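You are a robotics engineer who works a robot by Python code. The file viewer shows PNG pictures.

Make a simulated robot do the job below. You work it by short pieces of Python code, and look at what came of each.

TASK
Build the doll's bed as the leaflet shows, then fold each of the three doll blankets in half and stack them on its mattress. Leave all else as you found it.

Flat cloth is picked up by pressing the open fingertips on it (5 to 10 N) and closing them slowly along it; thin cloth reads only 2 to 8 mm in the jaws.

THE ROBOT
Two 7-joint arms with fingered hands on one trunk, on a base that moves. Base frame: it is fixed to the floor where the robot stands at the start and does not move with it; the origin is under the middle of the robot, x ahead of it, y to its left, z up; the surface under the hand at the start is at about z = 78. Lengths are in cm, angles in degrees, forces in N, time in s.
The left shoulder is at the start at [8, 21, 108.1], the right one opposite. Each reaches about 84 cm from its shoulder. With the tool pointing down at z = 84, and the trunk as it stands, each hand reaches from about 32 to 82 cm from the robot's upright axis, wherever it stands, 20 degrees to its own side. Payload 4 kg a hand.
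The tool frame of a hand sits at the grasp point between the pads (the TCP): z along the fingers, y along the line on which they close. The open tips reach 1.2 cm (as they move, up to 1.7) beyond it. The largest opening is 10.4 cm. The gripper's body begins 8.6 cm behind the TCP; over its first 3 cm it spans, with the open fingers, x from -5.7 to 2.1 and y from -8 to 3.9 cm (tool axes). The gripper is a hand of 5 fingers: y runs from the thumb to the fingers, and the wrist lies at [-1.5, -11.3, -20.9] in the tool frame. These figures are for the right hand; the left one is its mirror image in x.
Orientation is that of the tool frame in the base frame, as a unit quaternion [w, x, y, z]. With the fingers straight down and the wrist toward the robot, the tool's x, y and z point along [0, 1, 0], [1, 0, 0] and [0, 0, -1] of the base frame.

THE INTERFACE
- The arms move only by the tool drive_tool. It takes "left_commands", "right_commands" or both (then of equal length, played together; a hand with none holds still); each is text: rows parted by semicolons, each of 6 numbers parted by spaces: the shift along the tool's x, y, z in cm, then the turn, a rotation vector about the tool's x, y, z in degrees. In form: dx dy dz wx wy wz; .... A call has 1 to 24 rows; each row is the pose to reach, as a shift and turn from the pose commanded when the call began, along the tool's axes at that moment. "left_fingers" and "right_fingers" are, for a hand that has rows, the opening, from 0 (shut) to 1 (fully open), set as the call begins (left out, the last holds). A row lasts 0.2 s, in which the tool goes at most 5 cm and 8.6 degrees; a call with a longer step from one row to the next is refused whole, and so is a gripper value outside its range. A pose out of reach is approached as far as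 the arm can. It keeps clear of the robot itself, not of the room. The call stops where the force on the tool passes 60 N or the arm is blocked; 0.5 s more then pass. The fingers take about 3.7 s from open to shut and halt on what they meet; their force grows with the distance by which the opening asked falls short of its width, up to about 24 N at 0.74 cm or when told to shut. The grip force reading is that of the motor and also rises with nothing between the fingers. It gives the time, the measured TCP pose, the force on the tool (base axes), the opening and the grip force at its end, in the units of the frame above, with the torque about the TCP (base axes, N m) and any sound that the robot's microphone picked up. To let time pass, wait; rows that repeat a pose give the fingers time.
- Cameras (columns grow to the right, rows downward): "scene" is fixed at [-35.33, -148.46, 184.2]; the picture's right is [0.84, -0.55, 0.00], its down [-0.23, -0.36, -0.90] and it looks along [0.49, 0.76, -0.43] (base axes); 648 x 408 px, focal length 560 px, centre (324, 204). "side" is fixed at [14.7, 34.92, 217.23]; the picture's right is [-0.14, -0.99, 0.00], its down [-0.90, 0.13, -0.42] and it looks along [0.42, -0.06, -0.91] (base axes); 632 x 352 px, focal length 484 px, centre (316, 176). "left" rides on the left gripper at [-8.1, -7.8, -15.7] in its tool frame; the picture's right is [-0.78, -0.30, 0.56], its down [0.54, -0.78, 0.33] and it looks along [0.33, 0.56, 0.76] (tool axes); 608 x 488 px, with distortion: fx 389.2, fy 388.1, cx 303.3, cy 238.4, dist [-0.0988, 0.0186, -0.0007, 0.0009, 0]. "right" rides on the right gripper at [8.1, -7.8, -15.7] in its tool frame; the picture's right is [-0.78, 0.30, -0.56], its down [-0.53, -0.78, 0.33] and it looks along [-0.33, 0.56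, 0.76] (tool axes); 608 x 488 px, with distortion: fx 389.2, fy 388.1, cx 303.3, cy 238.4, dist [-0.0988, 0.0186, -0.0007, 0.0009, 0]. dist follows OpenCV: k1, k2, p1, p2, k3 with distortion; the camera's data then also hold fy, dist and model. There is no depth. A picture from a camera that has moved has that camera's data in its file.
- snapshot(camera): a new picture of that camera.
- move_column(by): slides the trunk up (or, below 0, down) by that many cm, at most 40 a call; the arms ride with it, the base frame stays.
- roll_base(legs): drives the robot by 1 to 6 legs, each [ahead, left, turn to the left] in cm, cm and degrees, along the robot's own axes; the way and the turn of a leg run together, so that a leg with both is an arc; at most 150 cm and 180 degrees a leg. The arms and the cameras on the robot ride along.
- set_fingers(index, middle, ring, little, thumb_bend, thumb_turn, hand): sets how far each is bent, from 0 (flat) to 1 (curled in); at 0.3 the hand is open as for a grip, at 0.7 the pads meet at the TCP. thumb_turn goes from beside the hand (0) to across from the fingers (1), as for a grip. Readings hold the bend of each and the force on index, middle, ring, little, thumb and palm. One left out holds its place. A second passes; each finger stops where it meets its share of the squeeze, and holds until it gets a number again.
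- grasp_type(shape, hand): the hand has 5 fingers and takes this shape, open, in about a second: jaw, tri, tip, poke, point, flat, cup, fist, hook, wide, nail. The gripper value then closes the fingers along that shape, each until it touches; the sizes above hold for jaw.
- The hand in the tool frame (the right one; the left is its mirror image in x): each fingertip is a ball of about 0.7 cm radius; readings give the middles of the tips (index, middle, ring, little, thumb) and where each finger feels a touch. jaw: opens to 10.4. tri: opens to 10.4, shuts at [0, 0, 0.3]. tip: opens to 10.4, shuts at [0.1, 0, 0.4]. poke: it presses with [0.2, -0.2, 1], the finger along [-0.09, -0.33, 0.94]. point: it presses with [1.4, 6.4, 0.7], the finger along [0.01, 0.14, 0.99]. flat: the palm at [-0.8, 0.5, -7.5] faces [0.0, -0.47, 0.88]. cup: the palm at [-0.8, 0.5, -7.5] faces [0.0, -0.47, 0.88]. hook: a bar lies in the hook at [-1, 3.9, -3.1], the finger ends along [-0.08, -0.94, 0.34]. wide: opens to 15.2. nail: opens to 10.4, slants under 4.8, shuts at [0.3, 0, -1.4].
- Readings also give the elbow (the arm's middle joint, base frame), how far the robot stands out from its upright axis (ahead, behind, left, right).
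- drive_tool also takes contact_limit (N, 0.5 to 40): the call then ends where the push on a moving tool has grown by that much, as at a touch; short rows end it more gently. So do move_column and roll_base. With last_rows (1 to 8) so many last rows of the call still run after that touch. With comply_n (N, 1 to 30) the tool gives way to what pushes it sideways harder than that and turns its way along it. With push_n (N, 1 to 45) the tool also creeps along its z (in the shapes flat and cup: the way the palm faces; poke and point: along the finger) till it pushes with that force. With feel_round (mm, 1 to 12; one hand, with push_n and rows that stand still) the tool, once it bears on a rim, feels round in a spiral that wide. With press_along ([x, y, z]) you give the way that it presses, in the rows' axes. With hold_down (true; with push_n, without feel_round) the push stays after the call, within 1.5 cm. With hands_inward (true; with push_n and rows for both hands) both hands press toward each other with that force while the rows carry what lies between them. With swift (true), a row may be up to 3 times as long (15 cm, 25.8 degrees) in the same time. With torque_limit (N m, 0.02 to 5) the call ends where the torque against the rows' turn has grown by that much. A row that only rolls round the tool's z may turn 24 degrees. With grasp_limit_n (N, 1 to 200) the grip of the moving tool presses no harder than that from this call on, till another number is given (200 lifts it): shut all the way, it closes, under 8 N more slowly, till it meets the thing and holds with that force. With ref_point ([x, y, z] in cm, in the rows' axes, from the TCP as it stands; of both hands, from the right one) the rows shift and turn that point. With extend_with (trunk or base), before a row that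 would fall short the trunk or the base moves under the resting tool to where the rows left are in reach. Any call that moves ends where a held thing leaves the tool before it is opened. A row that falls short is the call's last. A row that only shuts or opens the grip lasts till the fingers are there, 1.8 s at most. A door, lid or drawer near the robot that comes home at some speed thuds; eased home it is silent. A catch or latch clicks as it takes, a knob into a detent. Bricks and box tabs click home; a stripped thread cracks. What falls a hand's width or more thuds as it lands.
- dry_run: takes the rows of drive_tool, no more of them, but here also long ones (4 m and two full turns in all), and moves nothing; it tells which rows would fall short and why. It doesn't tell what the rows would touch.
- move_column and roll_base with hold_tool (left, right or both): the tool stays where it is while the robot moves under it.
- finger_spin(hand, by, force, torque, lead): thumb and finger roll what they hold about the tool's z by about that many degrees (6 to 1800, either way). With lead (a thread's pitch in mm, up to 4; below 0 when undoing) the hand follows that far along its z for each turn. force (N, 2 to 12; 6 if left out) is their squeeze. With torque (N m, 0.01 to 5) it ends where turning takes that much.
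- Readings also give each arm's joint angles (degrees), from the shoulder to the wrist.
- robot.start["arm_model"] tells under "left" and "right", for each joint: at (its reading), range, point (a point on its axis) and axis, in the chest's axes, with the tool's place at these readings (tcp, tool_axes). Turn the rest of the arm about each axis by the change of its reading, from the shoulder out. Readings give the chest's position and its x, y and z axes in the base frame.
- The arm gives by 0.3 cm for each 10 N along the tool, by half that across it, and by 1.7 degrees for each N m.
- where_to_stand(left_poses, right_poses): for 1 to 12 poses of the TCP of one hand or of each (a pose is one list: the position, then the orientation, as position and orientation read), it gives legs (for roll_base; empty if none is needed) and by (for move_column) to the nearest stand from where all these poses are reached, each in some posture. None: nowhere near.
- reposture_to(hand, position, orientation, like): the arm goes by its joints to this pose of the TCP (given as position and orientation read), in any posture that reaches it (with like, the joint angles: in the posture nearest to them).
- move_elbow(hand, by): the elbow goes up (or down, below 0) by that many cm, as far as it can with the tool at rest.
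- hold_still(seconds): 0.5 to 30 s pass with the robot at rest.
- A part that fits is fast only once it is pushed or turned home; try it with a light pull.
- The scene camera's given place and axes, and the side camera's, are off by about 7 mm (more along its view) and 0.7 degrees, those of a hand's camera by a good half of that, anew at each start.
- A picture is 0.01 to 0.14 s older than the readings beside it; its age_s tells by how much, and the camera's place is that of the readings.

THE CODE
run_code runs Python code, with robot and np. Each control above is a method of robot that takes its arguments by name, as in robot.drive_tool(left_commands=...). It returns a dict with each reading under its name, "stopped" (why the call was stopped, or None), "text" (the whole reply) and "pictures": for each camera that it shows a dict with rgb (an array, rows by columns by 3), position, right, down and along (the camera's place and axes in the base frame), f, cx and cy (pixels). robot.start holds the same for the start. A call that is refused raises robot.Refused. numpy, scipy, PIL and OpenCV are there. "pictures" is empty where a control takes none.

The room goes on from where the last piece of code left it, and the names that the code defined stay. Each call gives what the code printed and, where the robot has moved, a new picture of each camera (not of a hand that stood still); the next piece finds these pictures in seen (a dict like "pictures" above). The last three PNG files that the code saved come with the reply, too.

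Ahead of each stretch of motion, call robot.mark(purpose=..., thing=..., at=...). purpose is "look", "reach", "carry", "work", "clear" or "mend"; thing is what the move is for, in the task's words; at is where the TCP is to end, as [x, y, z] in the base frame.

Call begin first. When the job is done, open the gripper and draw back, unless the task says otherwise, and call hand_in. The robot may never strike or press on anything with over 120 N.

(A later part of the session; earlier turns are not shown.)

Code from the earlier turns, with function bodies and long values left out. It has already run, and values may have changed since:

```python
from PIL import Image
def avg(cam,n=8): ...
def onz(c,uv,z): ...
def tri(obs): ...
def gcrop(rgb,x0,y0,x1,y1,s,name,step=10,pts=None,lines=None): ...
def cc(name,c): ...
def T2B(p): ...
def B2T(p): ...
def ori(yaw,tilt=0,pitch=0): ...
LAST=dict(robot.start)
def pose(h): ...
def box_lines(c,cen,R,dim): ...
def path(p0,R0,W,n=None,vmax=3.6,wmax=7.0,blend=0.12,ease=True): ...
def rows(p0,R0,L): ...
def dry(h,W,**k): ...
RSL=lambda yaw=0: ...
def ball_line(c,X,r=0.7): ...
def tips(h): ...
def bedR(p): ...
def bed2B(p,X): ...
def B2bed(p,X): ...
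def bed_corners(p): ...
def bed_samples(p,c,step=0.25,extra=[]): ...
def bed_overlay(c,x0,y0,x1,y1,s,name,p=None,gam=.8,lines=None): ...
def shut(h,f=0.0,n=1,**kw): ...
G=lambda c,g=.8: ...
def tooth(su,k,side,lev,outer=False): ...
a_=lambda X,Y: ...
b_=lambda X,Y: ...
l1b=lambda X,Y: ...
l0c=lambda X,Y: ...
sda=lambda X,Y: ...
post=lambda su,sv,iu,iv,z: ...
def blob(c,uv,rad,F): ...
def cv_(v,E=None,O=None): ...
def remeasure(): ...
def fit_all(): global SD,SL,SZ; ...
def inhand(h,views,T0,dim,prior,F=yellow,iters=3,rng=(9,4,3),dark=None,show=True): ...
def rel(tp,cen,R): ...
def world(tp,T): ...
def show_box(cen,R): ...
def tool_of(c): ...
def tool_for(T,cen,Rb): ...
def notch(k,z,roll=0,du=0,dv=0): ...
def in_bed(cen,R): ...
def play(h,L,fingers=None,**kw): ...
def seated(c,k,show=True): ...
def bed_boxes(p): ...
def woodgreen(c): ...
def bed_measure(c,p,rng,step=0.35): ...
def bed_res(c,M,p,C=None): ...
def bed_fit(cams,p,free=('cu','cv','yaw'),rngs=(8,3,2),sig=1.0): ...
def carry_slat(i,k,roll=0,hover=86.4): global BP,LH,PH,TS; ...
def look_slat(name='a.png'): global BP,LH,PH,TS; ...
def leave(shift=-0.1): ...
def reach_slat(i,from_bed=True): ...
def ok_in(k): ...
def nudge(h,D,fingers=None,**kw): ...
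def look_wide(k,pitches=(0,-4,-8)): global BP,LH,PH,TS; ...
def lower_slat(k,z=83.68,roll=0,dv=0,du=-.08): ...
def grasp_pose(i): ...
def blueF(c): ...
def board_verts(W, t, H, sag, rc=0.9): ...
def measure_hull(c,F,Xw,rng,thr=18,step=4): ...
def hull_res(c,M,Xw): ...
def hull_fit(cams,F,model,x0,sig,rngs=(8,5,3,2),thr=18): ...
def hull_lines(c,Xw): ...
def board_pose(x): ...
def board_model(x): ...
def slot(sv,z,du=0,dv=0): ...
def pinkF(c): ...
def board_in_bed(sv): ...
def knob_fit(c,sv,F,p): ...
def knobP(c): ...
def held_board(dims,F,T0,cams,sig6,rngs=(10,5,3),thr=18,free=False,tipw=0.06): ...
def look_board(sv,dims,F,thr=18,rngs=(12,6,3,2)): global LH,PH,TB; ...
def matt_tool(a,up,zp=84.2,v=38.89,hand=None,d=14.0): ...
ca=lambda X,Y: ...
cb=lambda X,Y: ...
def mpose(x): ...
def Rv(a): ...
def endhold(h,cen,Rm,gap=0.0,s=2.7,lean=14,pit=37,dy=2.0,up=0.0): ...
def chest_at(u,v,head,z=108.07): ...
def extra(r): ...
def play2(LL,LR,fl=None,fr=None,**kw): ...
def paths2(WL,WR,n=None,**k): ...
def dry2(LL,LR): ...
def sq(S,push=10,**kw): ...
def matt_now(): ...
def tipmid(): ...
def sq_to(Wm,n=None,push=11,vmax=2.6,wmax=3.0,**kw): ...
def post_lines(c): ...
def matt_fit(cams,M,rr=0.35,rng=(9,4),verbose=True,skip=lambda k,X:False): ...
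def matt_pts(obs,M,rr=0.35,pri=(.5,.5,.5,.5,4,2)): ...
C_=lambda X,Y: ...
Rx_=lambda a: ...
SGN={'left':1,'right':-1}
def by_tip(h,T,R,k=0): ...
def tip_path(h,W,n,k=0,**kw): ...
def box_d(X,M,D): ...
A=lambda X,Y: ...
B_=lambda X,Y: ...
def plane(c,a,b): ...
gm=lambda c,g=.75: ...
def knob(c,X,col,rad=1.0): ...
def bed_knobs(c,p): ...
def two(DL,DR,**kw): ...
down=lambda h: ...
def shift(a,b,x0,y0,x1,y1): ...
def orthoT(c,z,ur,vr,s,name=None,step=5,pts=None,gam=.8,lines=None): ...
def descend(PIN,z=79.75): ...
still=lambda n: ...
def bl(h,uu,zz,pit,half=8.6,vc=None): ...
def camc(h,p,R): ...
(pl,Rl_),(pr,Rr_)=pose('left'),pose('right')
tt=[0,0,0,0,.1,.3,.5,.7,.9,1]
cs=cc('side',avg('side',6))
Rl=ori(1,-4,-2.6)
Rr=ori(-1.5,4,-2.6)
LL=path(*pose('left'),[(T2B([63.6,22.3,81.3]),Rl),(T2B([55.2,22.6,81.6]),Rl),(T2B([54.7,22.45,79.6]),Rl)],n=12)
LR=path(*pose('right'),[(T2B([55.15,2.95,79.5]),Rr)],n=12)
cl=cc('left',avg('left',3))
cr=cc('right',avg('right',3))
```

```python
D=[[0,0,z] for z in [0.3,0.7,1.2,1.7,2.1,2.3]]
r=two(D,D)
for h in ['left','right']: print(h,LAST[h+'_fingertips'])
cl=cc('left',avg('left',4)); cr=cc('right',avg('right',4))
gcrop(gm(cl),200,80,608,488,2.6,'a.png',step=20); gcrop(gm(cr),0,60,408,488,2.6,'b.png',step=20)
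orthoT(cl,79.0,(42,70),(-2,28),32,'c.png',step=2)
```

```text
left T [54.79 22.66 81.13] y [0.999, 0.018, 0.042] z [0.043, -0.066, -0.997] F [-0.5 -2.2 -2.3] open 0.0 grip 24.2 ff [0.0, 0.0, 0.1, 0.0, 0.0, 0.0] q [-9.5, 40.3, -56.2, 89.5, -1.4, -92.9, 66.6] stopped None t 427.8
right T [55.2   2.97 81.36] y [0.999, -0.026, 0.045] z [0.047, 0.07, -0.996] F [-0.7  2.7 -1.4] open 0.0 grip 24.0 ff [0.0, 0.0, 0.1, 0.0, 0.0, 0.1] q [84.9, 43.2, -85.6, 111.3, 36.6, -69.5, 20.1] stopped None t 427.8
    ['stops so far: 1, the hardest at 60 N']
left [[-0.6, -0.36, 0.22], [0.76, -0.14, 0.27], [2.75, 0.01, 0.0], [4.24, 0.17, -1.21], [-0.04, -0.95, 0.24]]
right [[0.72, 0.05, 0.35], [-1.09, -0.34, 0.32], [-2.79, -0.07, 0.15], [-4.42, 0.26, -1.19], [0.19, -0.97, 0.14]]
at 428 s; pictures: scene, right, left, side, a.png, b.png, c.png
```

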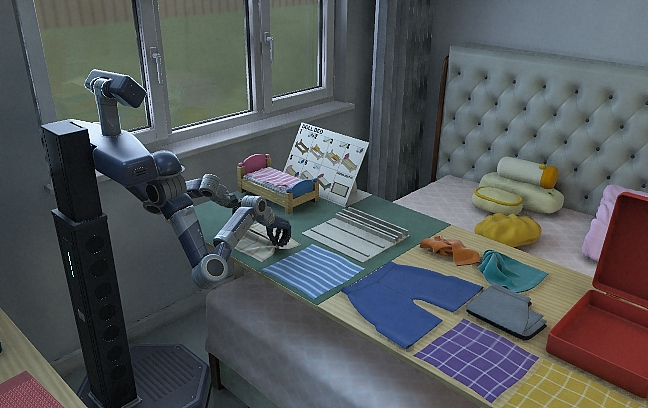

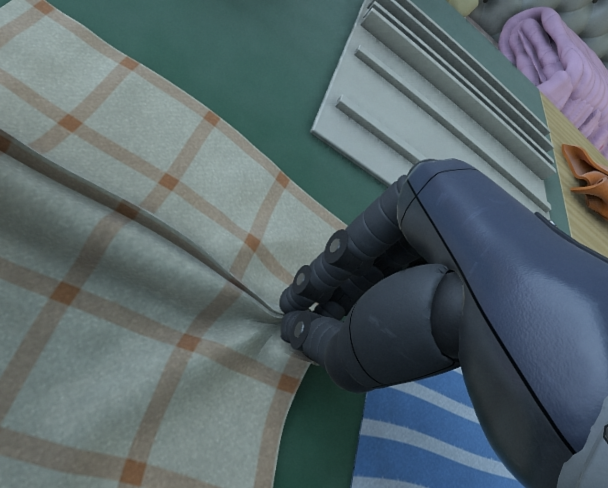

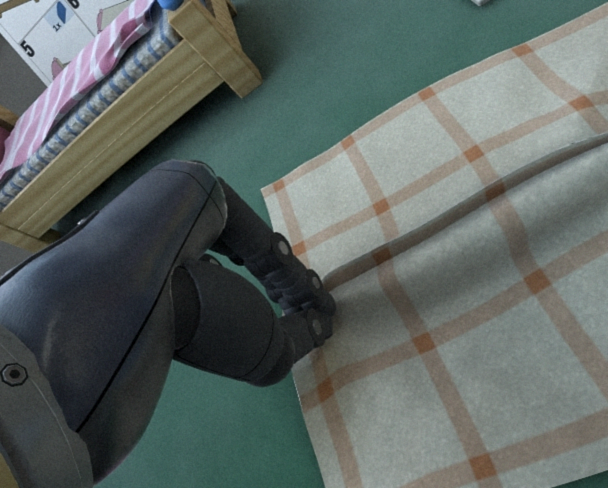

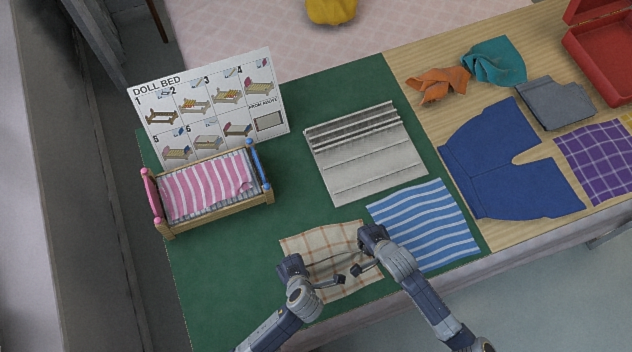

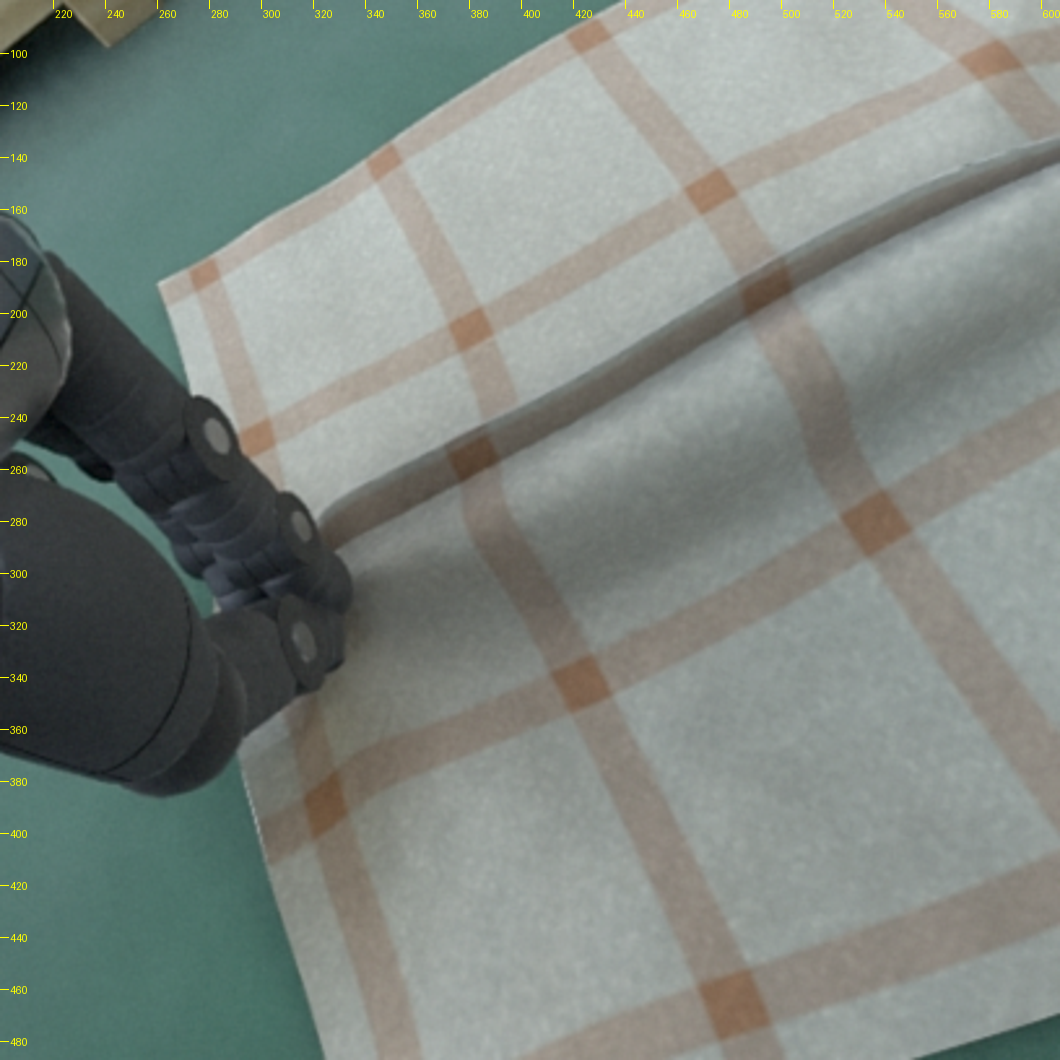

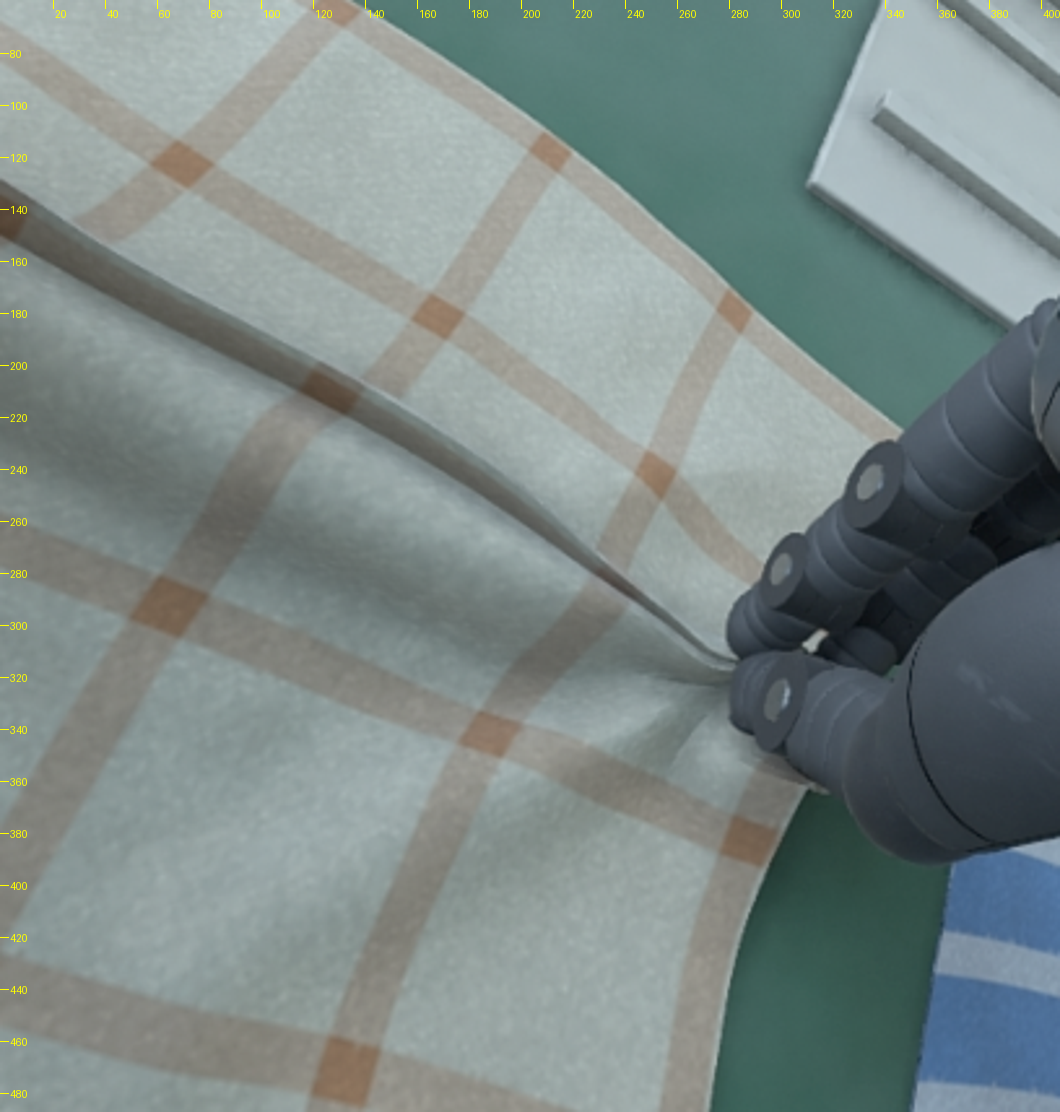

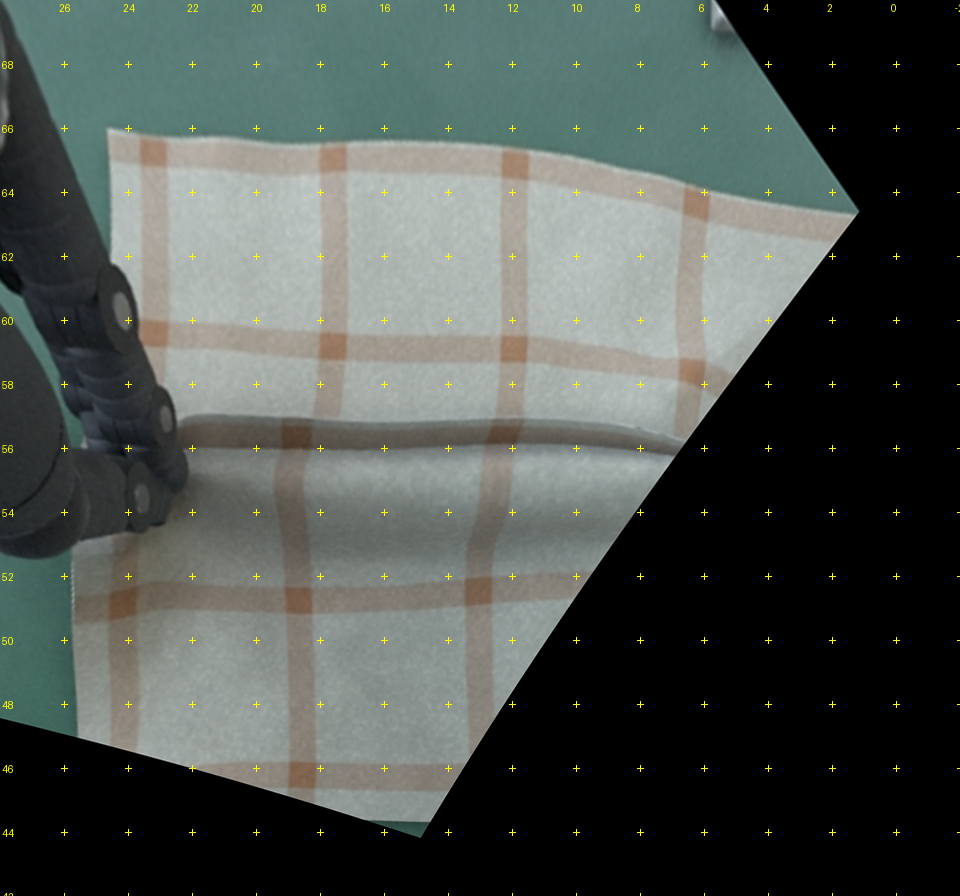

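```python
f=lambda X,Y,x0,y0:np.array([x0+X/2.6-.5,y0+Y/2.6-.5])
for nm,l,rr in [('13,2',(473,457),(2,215)),('13,3',(766,287),(332,390)),('7,3',(876,521),(168,605)),('19,2',(470,329),(182,164)),('19,3',(710,191),(438,316))]:
    X,e=tri([(cl,f(*l,200,80)),(cr,f(*rr,0,60))]); print(nm,B2T(X),e)
cs=cc('side',avg('side',6)); orthoT(cs,78.3,(36,72),(-6,30),24,'c.png')
csc=cc('scene',avg('scene',8)); gcrop(gm(csc),200,190,320,280,9,'b.png',step=0)
```

```text
13,2 [56.04 18.63 79.65] [0.03, 0.03]
13,3 [55.91 12.42 80.11] [0.04, 0.04]
7,3 [51.81 12.93 78.27] [0.02, 0.02]
19,2 [60.   17.72 77.95] [0.03, 0.03]
19,3 [59.87 11.75 78.01] [0.04, 0.04]
at 428 s; pictures: c.png, b.png
```

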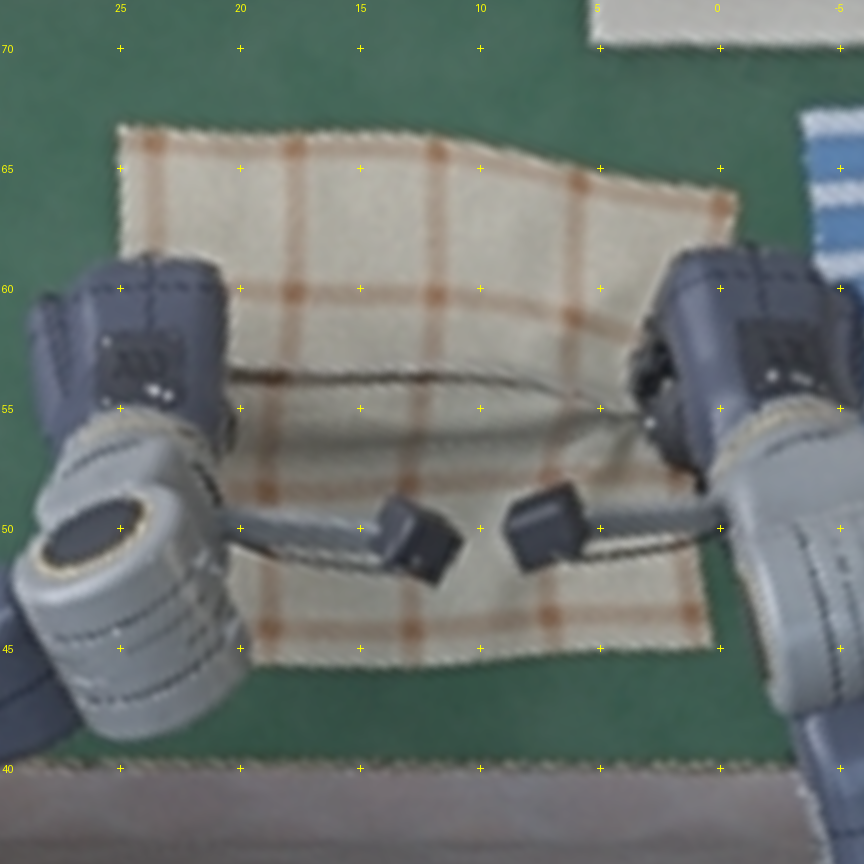

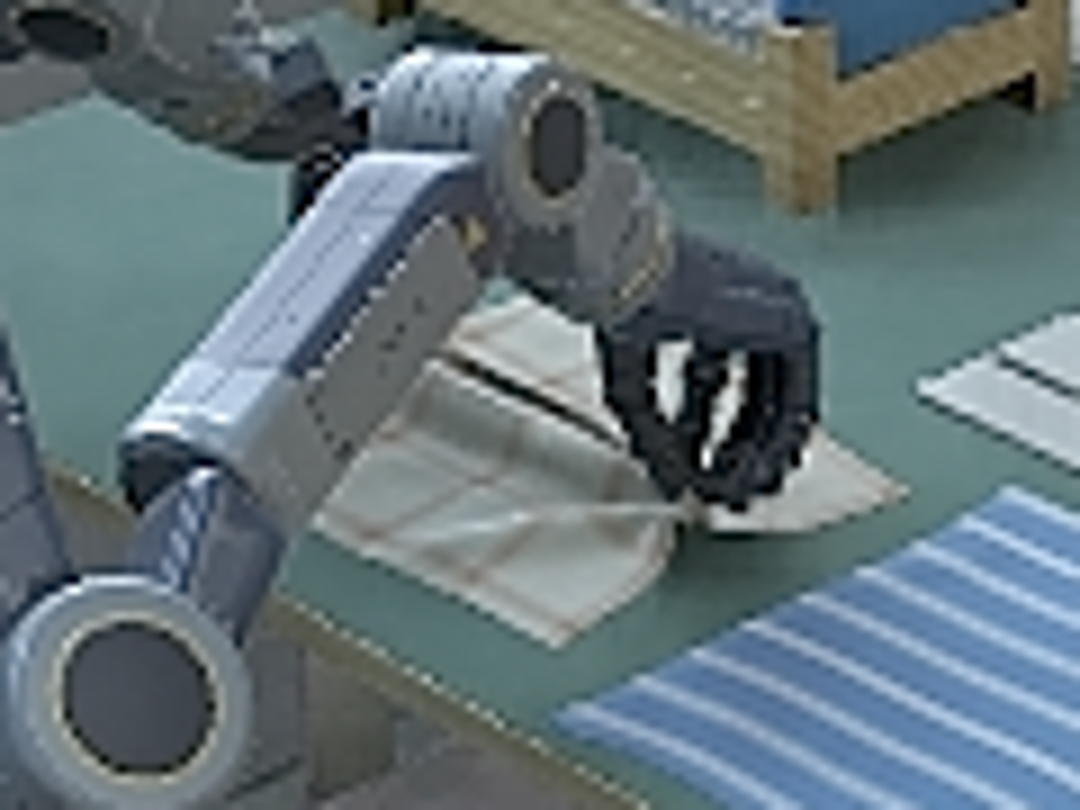

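```python
r=nudge('left',[[0,0,z] for z in [0.4,0.9,1.3,1.5]])
cl=cc('left',avg('left',4)); cr=cc('right',avg('right',4))
gcrop(gm(cl),200,80,608,488,2.6,'a.png',step=20)
orthoT(cl,79.0,(42,70),(-2,28),32,'c.png',step=2)
```

```text
left T [54.82 22.66 82.59] y [0.999, 0.018, 0.042] z [0.043, -0.066, -0.997] F [-0.7 -0.3 -2.8] open 0.0 grip 23.7 ff [0.0, 0.0, 0.0, 0.0, 0.1, 0.0] q [-10.1, 41.9, -55.1, 90.4, -0.4, -95.1, 65.9] stopped None t 429.0
    ['stops so far: 1, the hardest at 60 N']
at 429 s; pictures: scene, left, side, a.png, c.png
```

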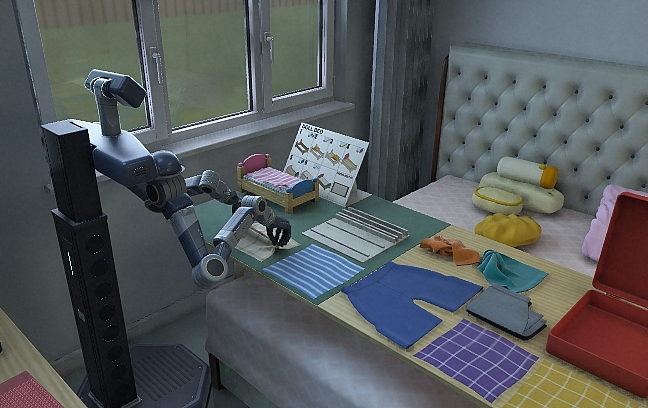

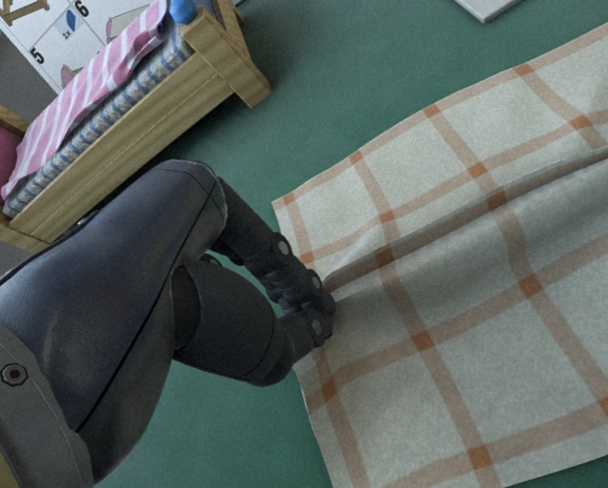

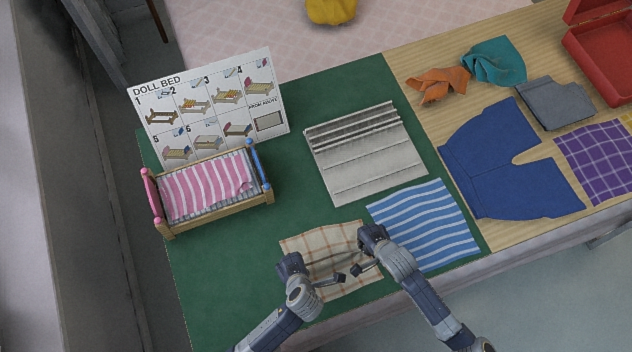

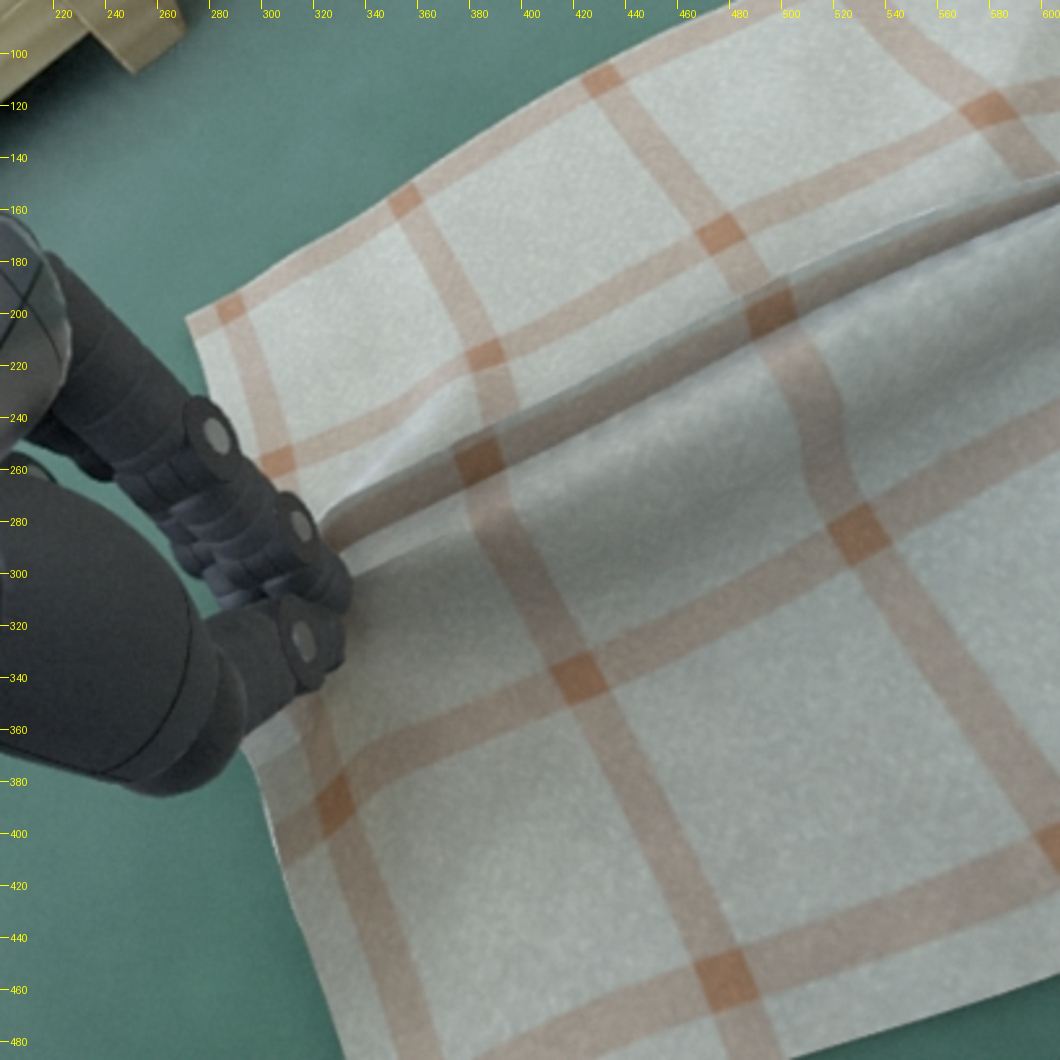

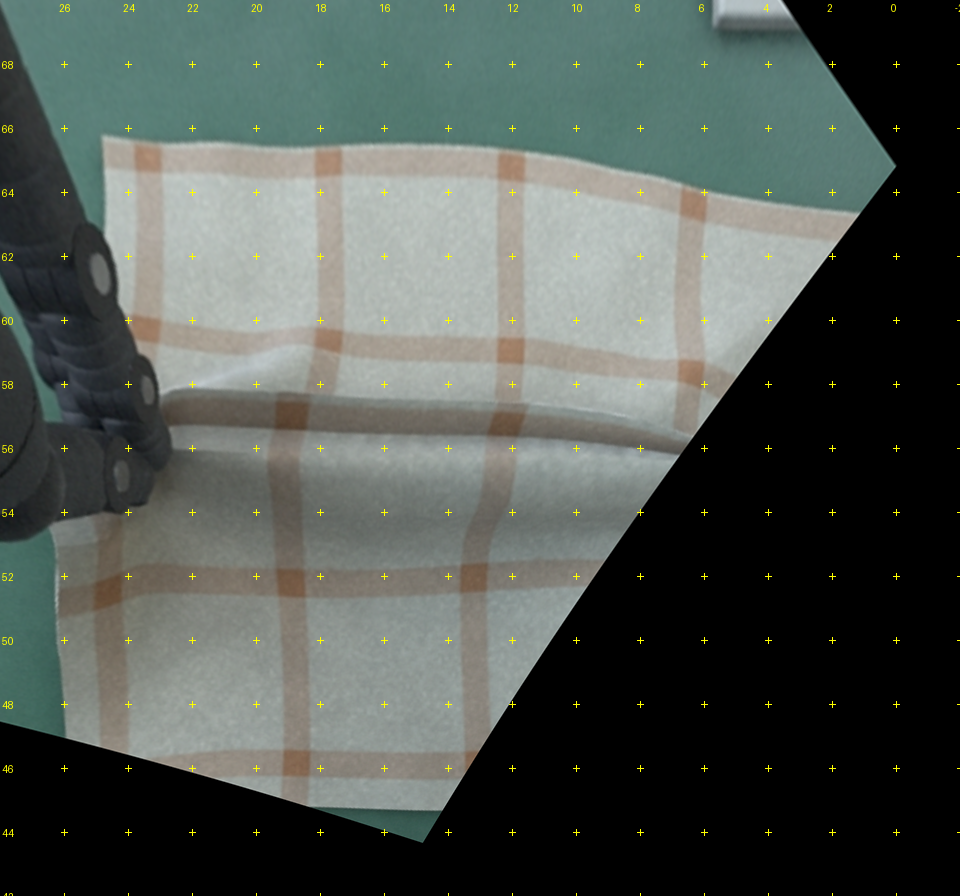

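```python
robot.mark(purpose='work',thing='plaid doll blanket (fold in half by lifting its midline)',at=list(map(float,T2B([55.3,22.6,94]))))
Rl=ori(0,-4.5,-4); Rr=ori(0,4.5,-4)
LL,LR=paths2([(T2B([55.3,22.6,94]),Rl)],[(T2B([55.3,3.0,94]),Rr)],n=14)
r=play2(LL,LR)
for h in ['left','right']: print(h,LAST[h+'_fingertips'])
cl=cc('left',avg('left',4)); cr=cc('right',avg('right',4))
Image.fromarray(np.hstack([gm(cl)[150:488,200:608],gm(cr)[150:488,0:408]])).resize((1632,676),Image.BICUBIC).save('a.png')
csc=cc('scene',avg('scene',8)); gcrop(gm(csc),200,160,320,280,9,'b.png',step=0)
```

```text
left T [55.28 22.55 94.01] y [0.998, 0.001, 0.064] z [0.064, -0.077, -0.995] F [ 0.2 -0.4 -0.9] open 0.0 grip 23.9 ff [0.0, 0.1, 0.0, 0.1, 0.0, 0.1] q [-14.2, 55.8, -47.2, 94.3, 7.4, -108.7, 61.3] stopped None t 432.3
right T [55.32  3.01 93.99] y [0.997, -0.005, 0.071] z [0.071, 0.077, -0.994] F [-0.4  2.2  0. ] open 0.0 grip 23.8 ff [0.0, 0.0, 0.1, 0.0, 0.1, 0.1] q [74.3, 59.5, -65.3, 116.4, 53.7, -84.5, 26.7] stopped None t 432.3
    ['stops so far: 1, the hardest at 60 N']
left [[-0.6, -0.36, 0.22], [0.79, -0.12, 0.36], [2.75, 0.01, 0.0], [4.24, 0.17, -1.21], [-0.04, -0.95, 0.24]]
right [[0.72, 0.05, 0.35], [-1.09, -0.34, 0.32], [-2.79, -0.07, 0.15], [-4.42, 0.26, -1.19], [0.19, -0.97, 0.14]]
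at 434 s; pictures: scene, right, left, side, a.png, b.png
```

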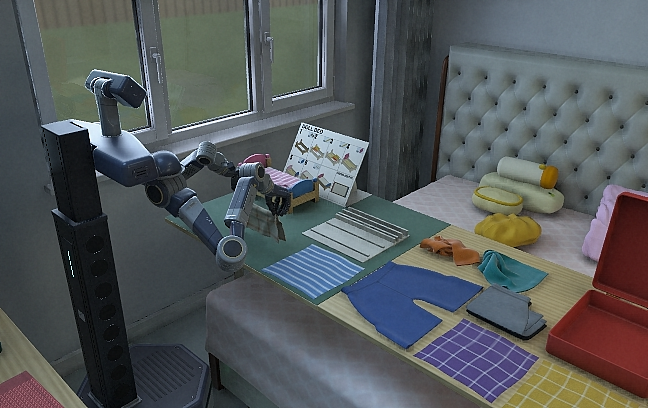

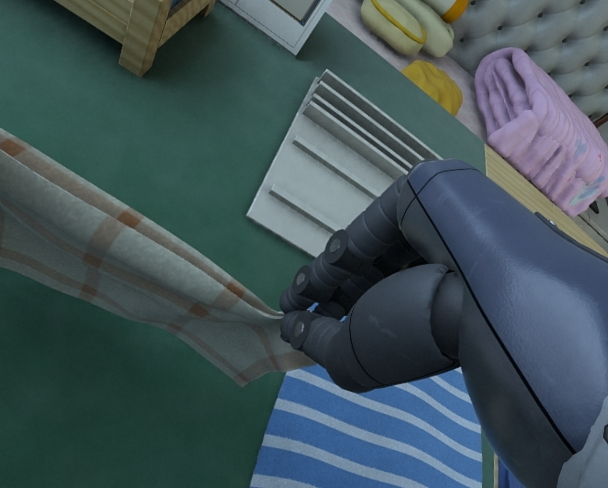

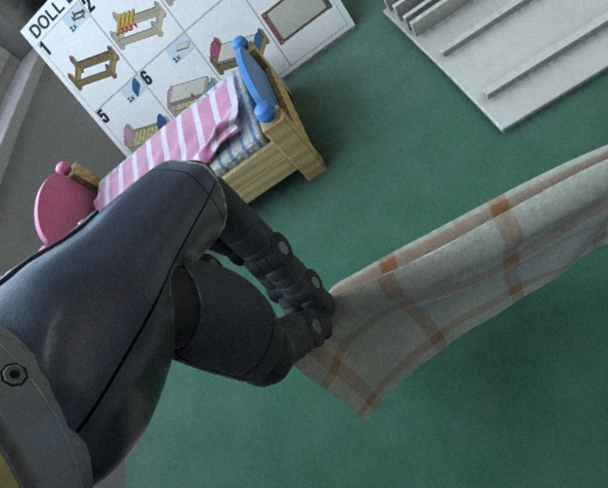

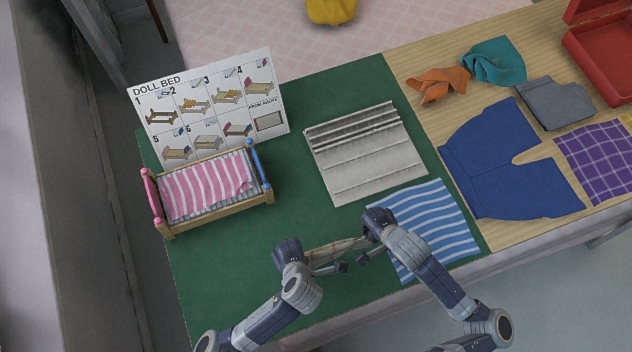

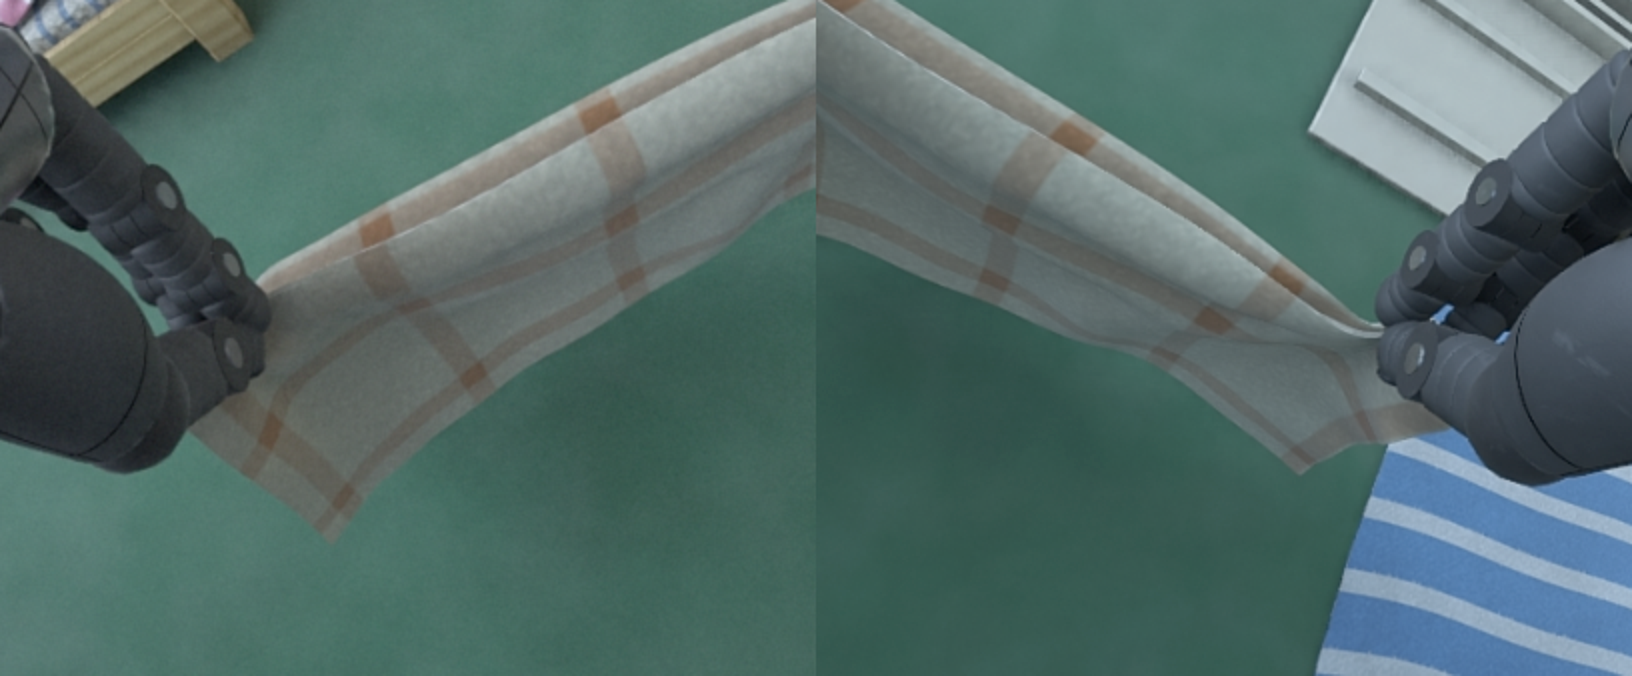

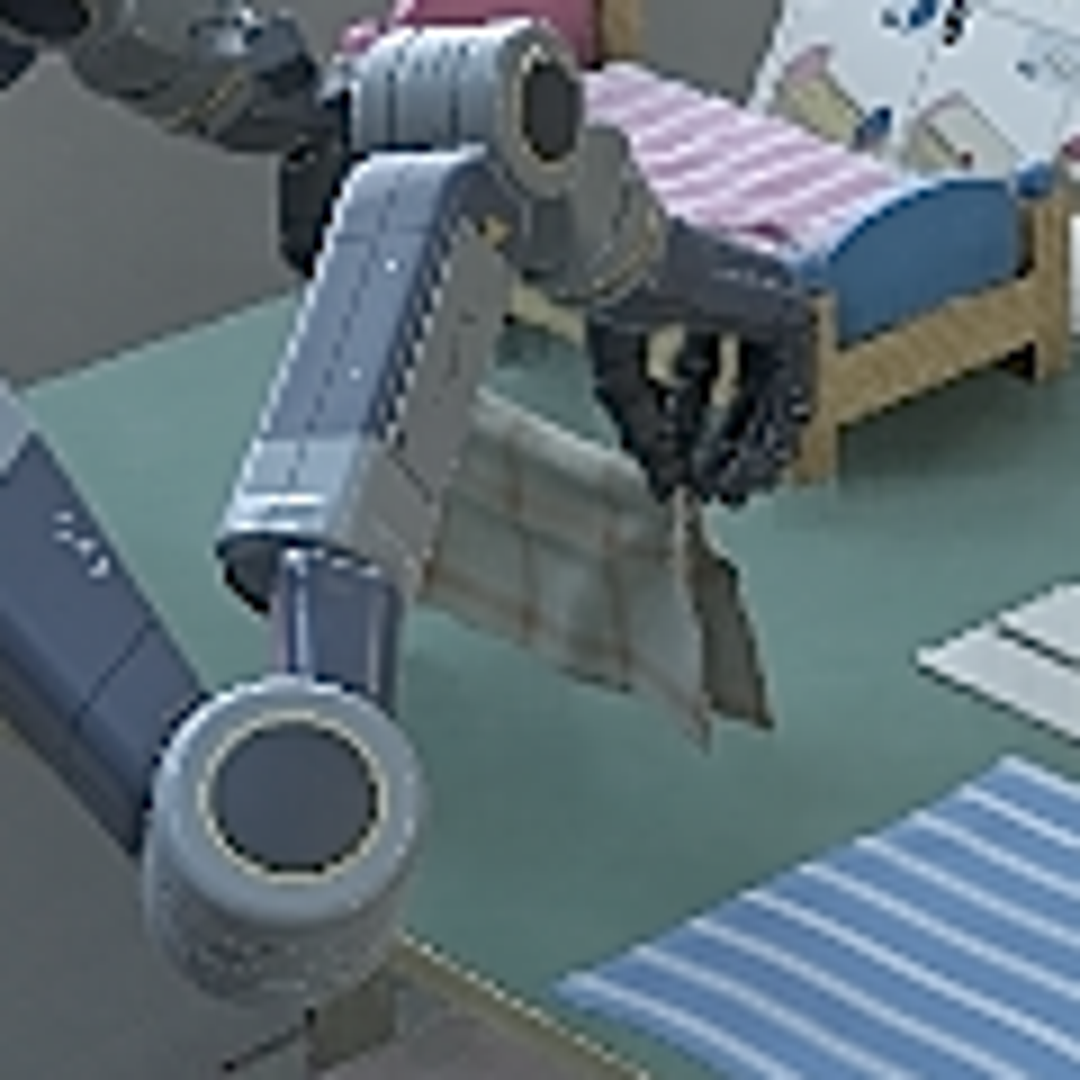

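```python
X,e=tri([(cr,np.array([243,386.])),(csc,np.array([278.2,242.6]))]); print('near right',B2T(X),e)
X,e=tri([(cl,np.array([517.5,292.])),(cr,np.array([88.5,291.5]))]); print('1,3',B2T(X),e)
print('far right on v=0',[B2T(onz(csc,np.array([[285.4,240.3]]),z)[0]) for z in (80,81,82)])
print('near left',[B2T(onz(cl,np.array([[366,419.]]),z)[0]) for z in (80,81,82,83)])
def bl2(h,uu,zz,pit,vl,vr,tilt=4.5): return (T2B([uu,vl if h=='left' else vr,zz]),ori(0,-tilt*SGN[h],pit))
VL,VR=48.05,28.6
W={h:[bl2(h,62,100,-12,(VL+22.55)/2+2,(VR+3.0)/2+2),bl2(h,72,103,-22,VL,VR),bl2(h,88,103,-36,VL,VR),bl2(h,95.3,102,-41,VL,VR)] for h in ['left','right']}
LL,LR=paths2(W['left'],W['right'],n=24)
print([round(float(np.linalg.norm(camc('left',*a)-camc('right',*b))),1) for a,b in zip(LL,LR)])
print([round(float(np.linalg.norm(a[0]-b[0])),2) for a,b in zip(LL,LR)])
print(max(np.linalg.norm(LL[i+1][0]-LL[i][0]) for i in range(23)))
r=dry2(LL,LR)
```

```text
near right [53.88  0.68 82.35] [0.01, 0.01]
1,3 [54.78 12.95 82.92] [0.11, 0.11]
far right on v=0 [array([59.83,  3.2 , 80.  ]), array([58.61,  1.86, 81.  ]), array([57.4 ,  0.52, 82.  ])]
near left [array([51.91, 26.87, 80.  ]), array([51.72, 26.5 , 81.  ]), array([51.52, 26.13, 82.  ]), array([51.33, 25.76, 83.  ])]
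[5.8, 5.8, 5.8, 5.8, 5.8, 5.8, 5.8, 5.8, 5.8, 5.8, 5.8, 5.8, 5.8, 5.8, 5.8, 5.8, 5.8, 5.8, 5.8, 5.8, 5.8, 5.8, 5.8, 5.8]
[19.53, 19.53, 19.53, 19.52, 19.52, 19.51, 19.51, 19.5, 19.49, 19.49, 19.48, 19.48, 19.47, 19.46, 19.45, 19.45, 19.45, 19.45, 19.45, 19.45, 19.45, 19.45, 19.45, 19.45]
2.534766497870443
every row is in reach
left fingertips at the last pose, as now bent (base frame): [[82.0, 67.5, 101.9], [82.1, 69.0, 101.9], [81.5, 70.9, 102.1], [80.7, 72.3, 103.1], [81.4, 68.0, 101.5]]
right fingertips at the last pose, as now bent (base frame): [[86.4, 50.0, 101.8], [86.7, 48.2, 101.5], [87.2, 46.6, 101.7], [87.0, 44.9, 102.7], [85.8, 49.2, 101.2]]
at 436 s; pictures: scene, side
```

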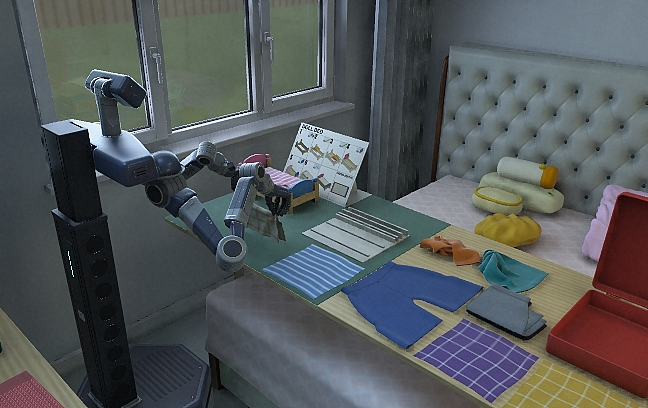

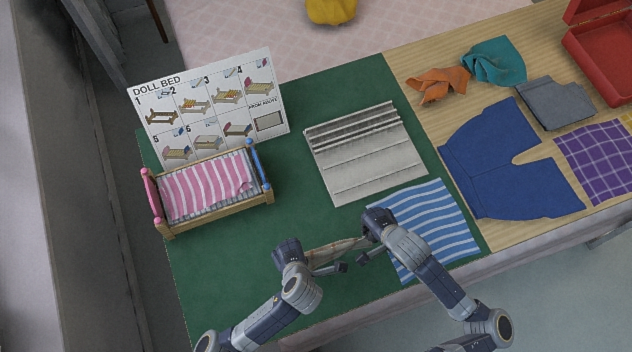

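```python
robot.mark(purpose='carry',thing='plaid doll blanket onto the pink one',at=list(map(float,T2B([83.2,VL,89.9]))))
r=play2(LL,LR)
for h in ['left','right']: print(h,LAST[h+'_fingertips'],B2T(LAST[h+'_elbow']))
cl=cc('left',avg('left',4)); cr=cc('right',avg('right',4))
Image.fromarray(np.hstack([gm(cl)[150:488,200:608],gm(cr)[150:488,0:408]])).resize((1632,676),Image.BICUBIC).save('a.png')
csc=cc('scene',avg('scene',8)); gcrop(gm(csc),220,110,340,220,9,'b.png',step=10)
cs=cc('side',avg('side',6)); orthoT(cs,88,(74,106),(20,60),26,'c.png')
```

```text
left T [ 95.25  48.01 102.24] y [0.749, 0.004, 0.662] z [0.661, -0.074, -0.747] F [-0.6 -1.  -2. ] open 0.0 grip 24.5 ff [0.0, 0.1, 0.0, 0.0, 0.0, 0.2] q [7.0, 73.5, -34.2, 33.7, 13.6, -24.4, 23.2] stopped None t 441.6
right T [ 95.3   28.69 101.92] y [0.757, 0.001, 0.653] z [0.651, 0.082, -0.755] F [-0.3  0.5  2.5] open 0.0 grip 24.5 ff [0.0, 0.1, 0.0, 0.0, 0.2, 0.0] q [-3.9, 82.8, -65.3, 22.2, 10.2, -24.6, 59.6] stopped None t 441.6
    ['stops so far: 1, the hardest at 60 N']
left [[-0.6, -0.36, 0.22], [0.79, -0.12, 0.36], [2.75, 0.01, 0.0], [4.24, 0.17, -1.21], [-0.04, -0.95, 0.24]] [ 44.31  57.94 102.8 ]
right [[0.65, 0.08, 0.43], [-1.15, -0.23, 0.43], [-2.79, -0.07, 0.15], [-4.42, 0.26, -1.19], [0.06, -0.92, 0.26]] [ 46.06  11.57 108.4 ]
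at 444 s; pictures: scene, right, left, side, a.png, b.png, c.png
```

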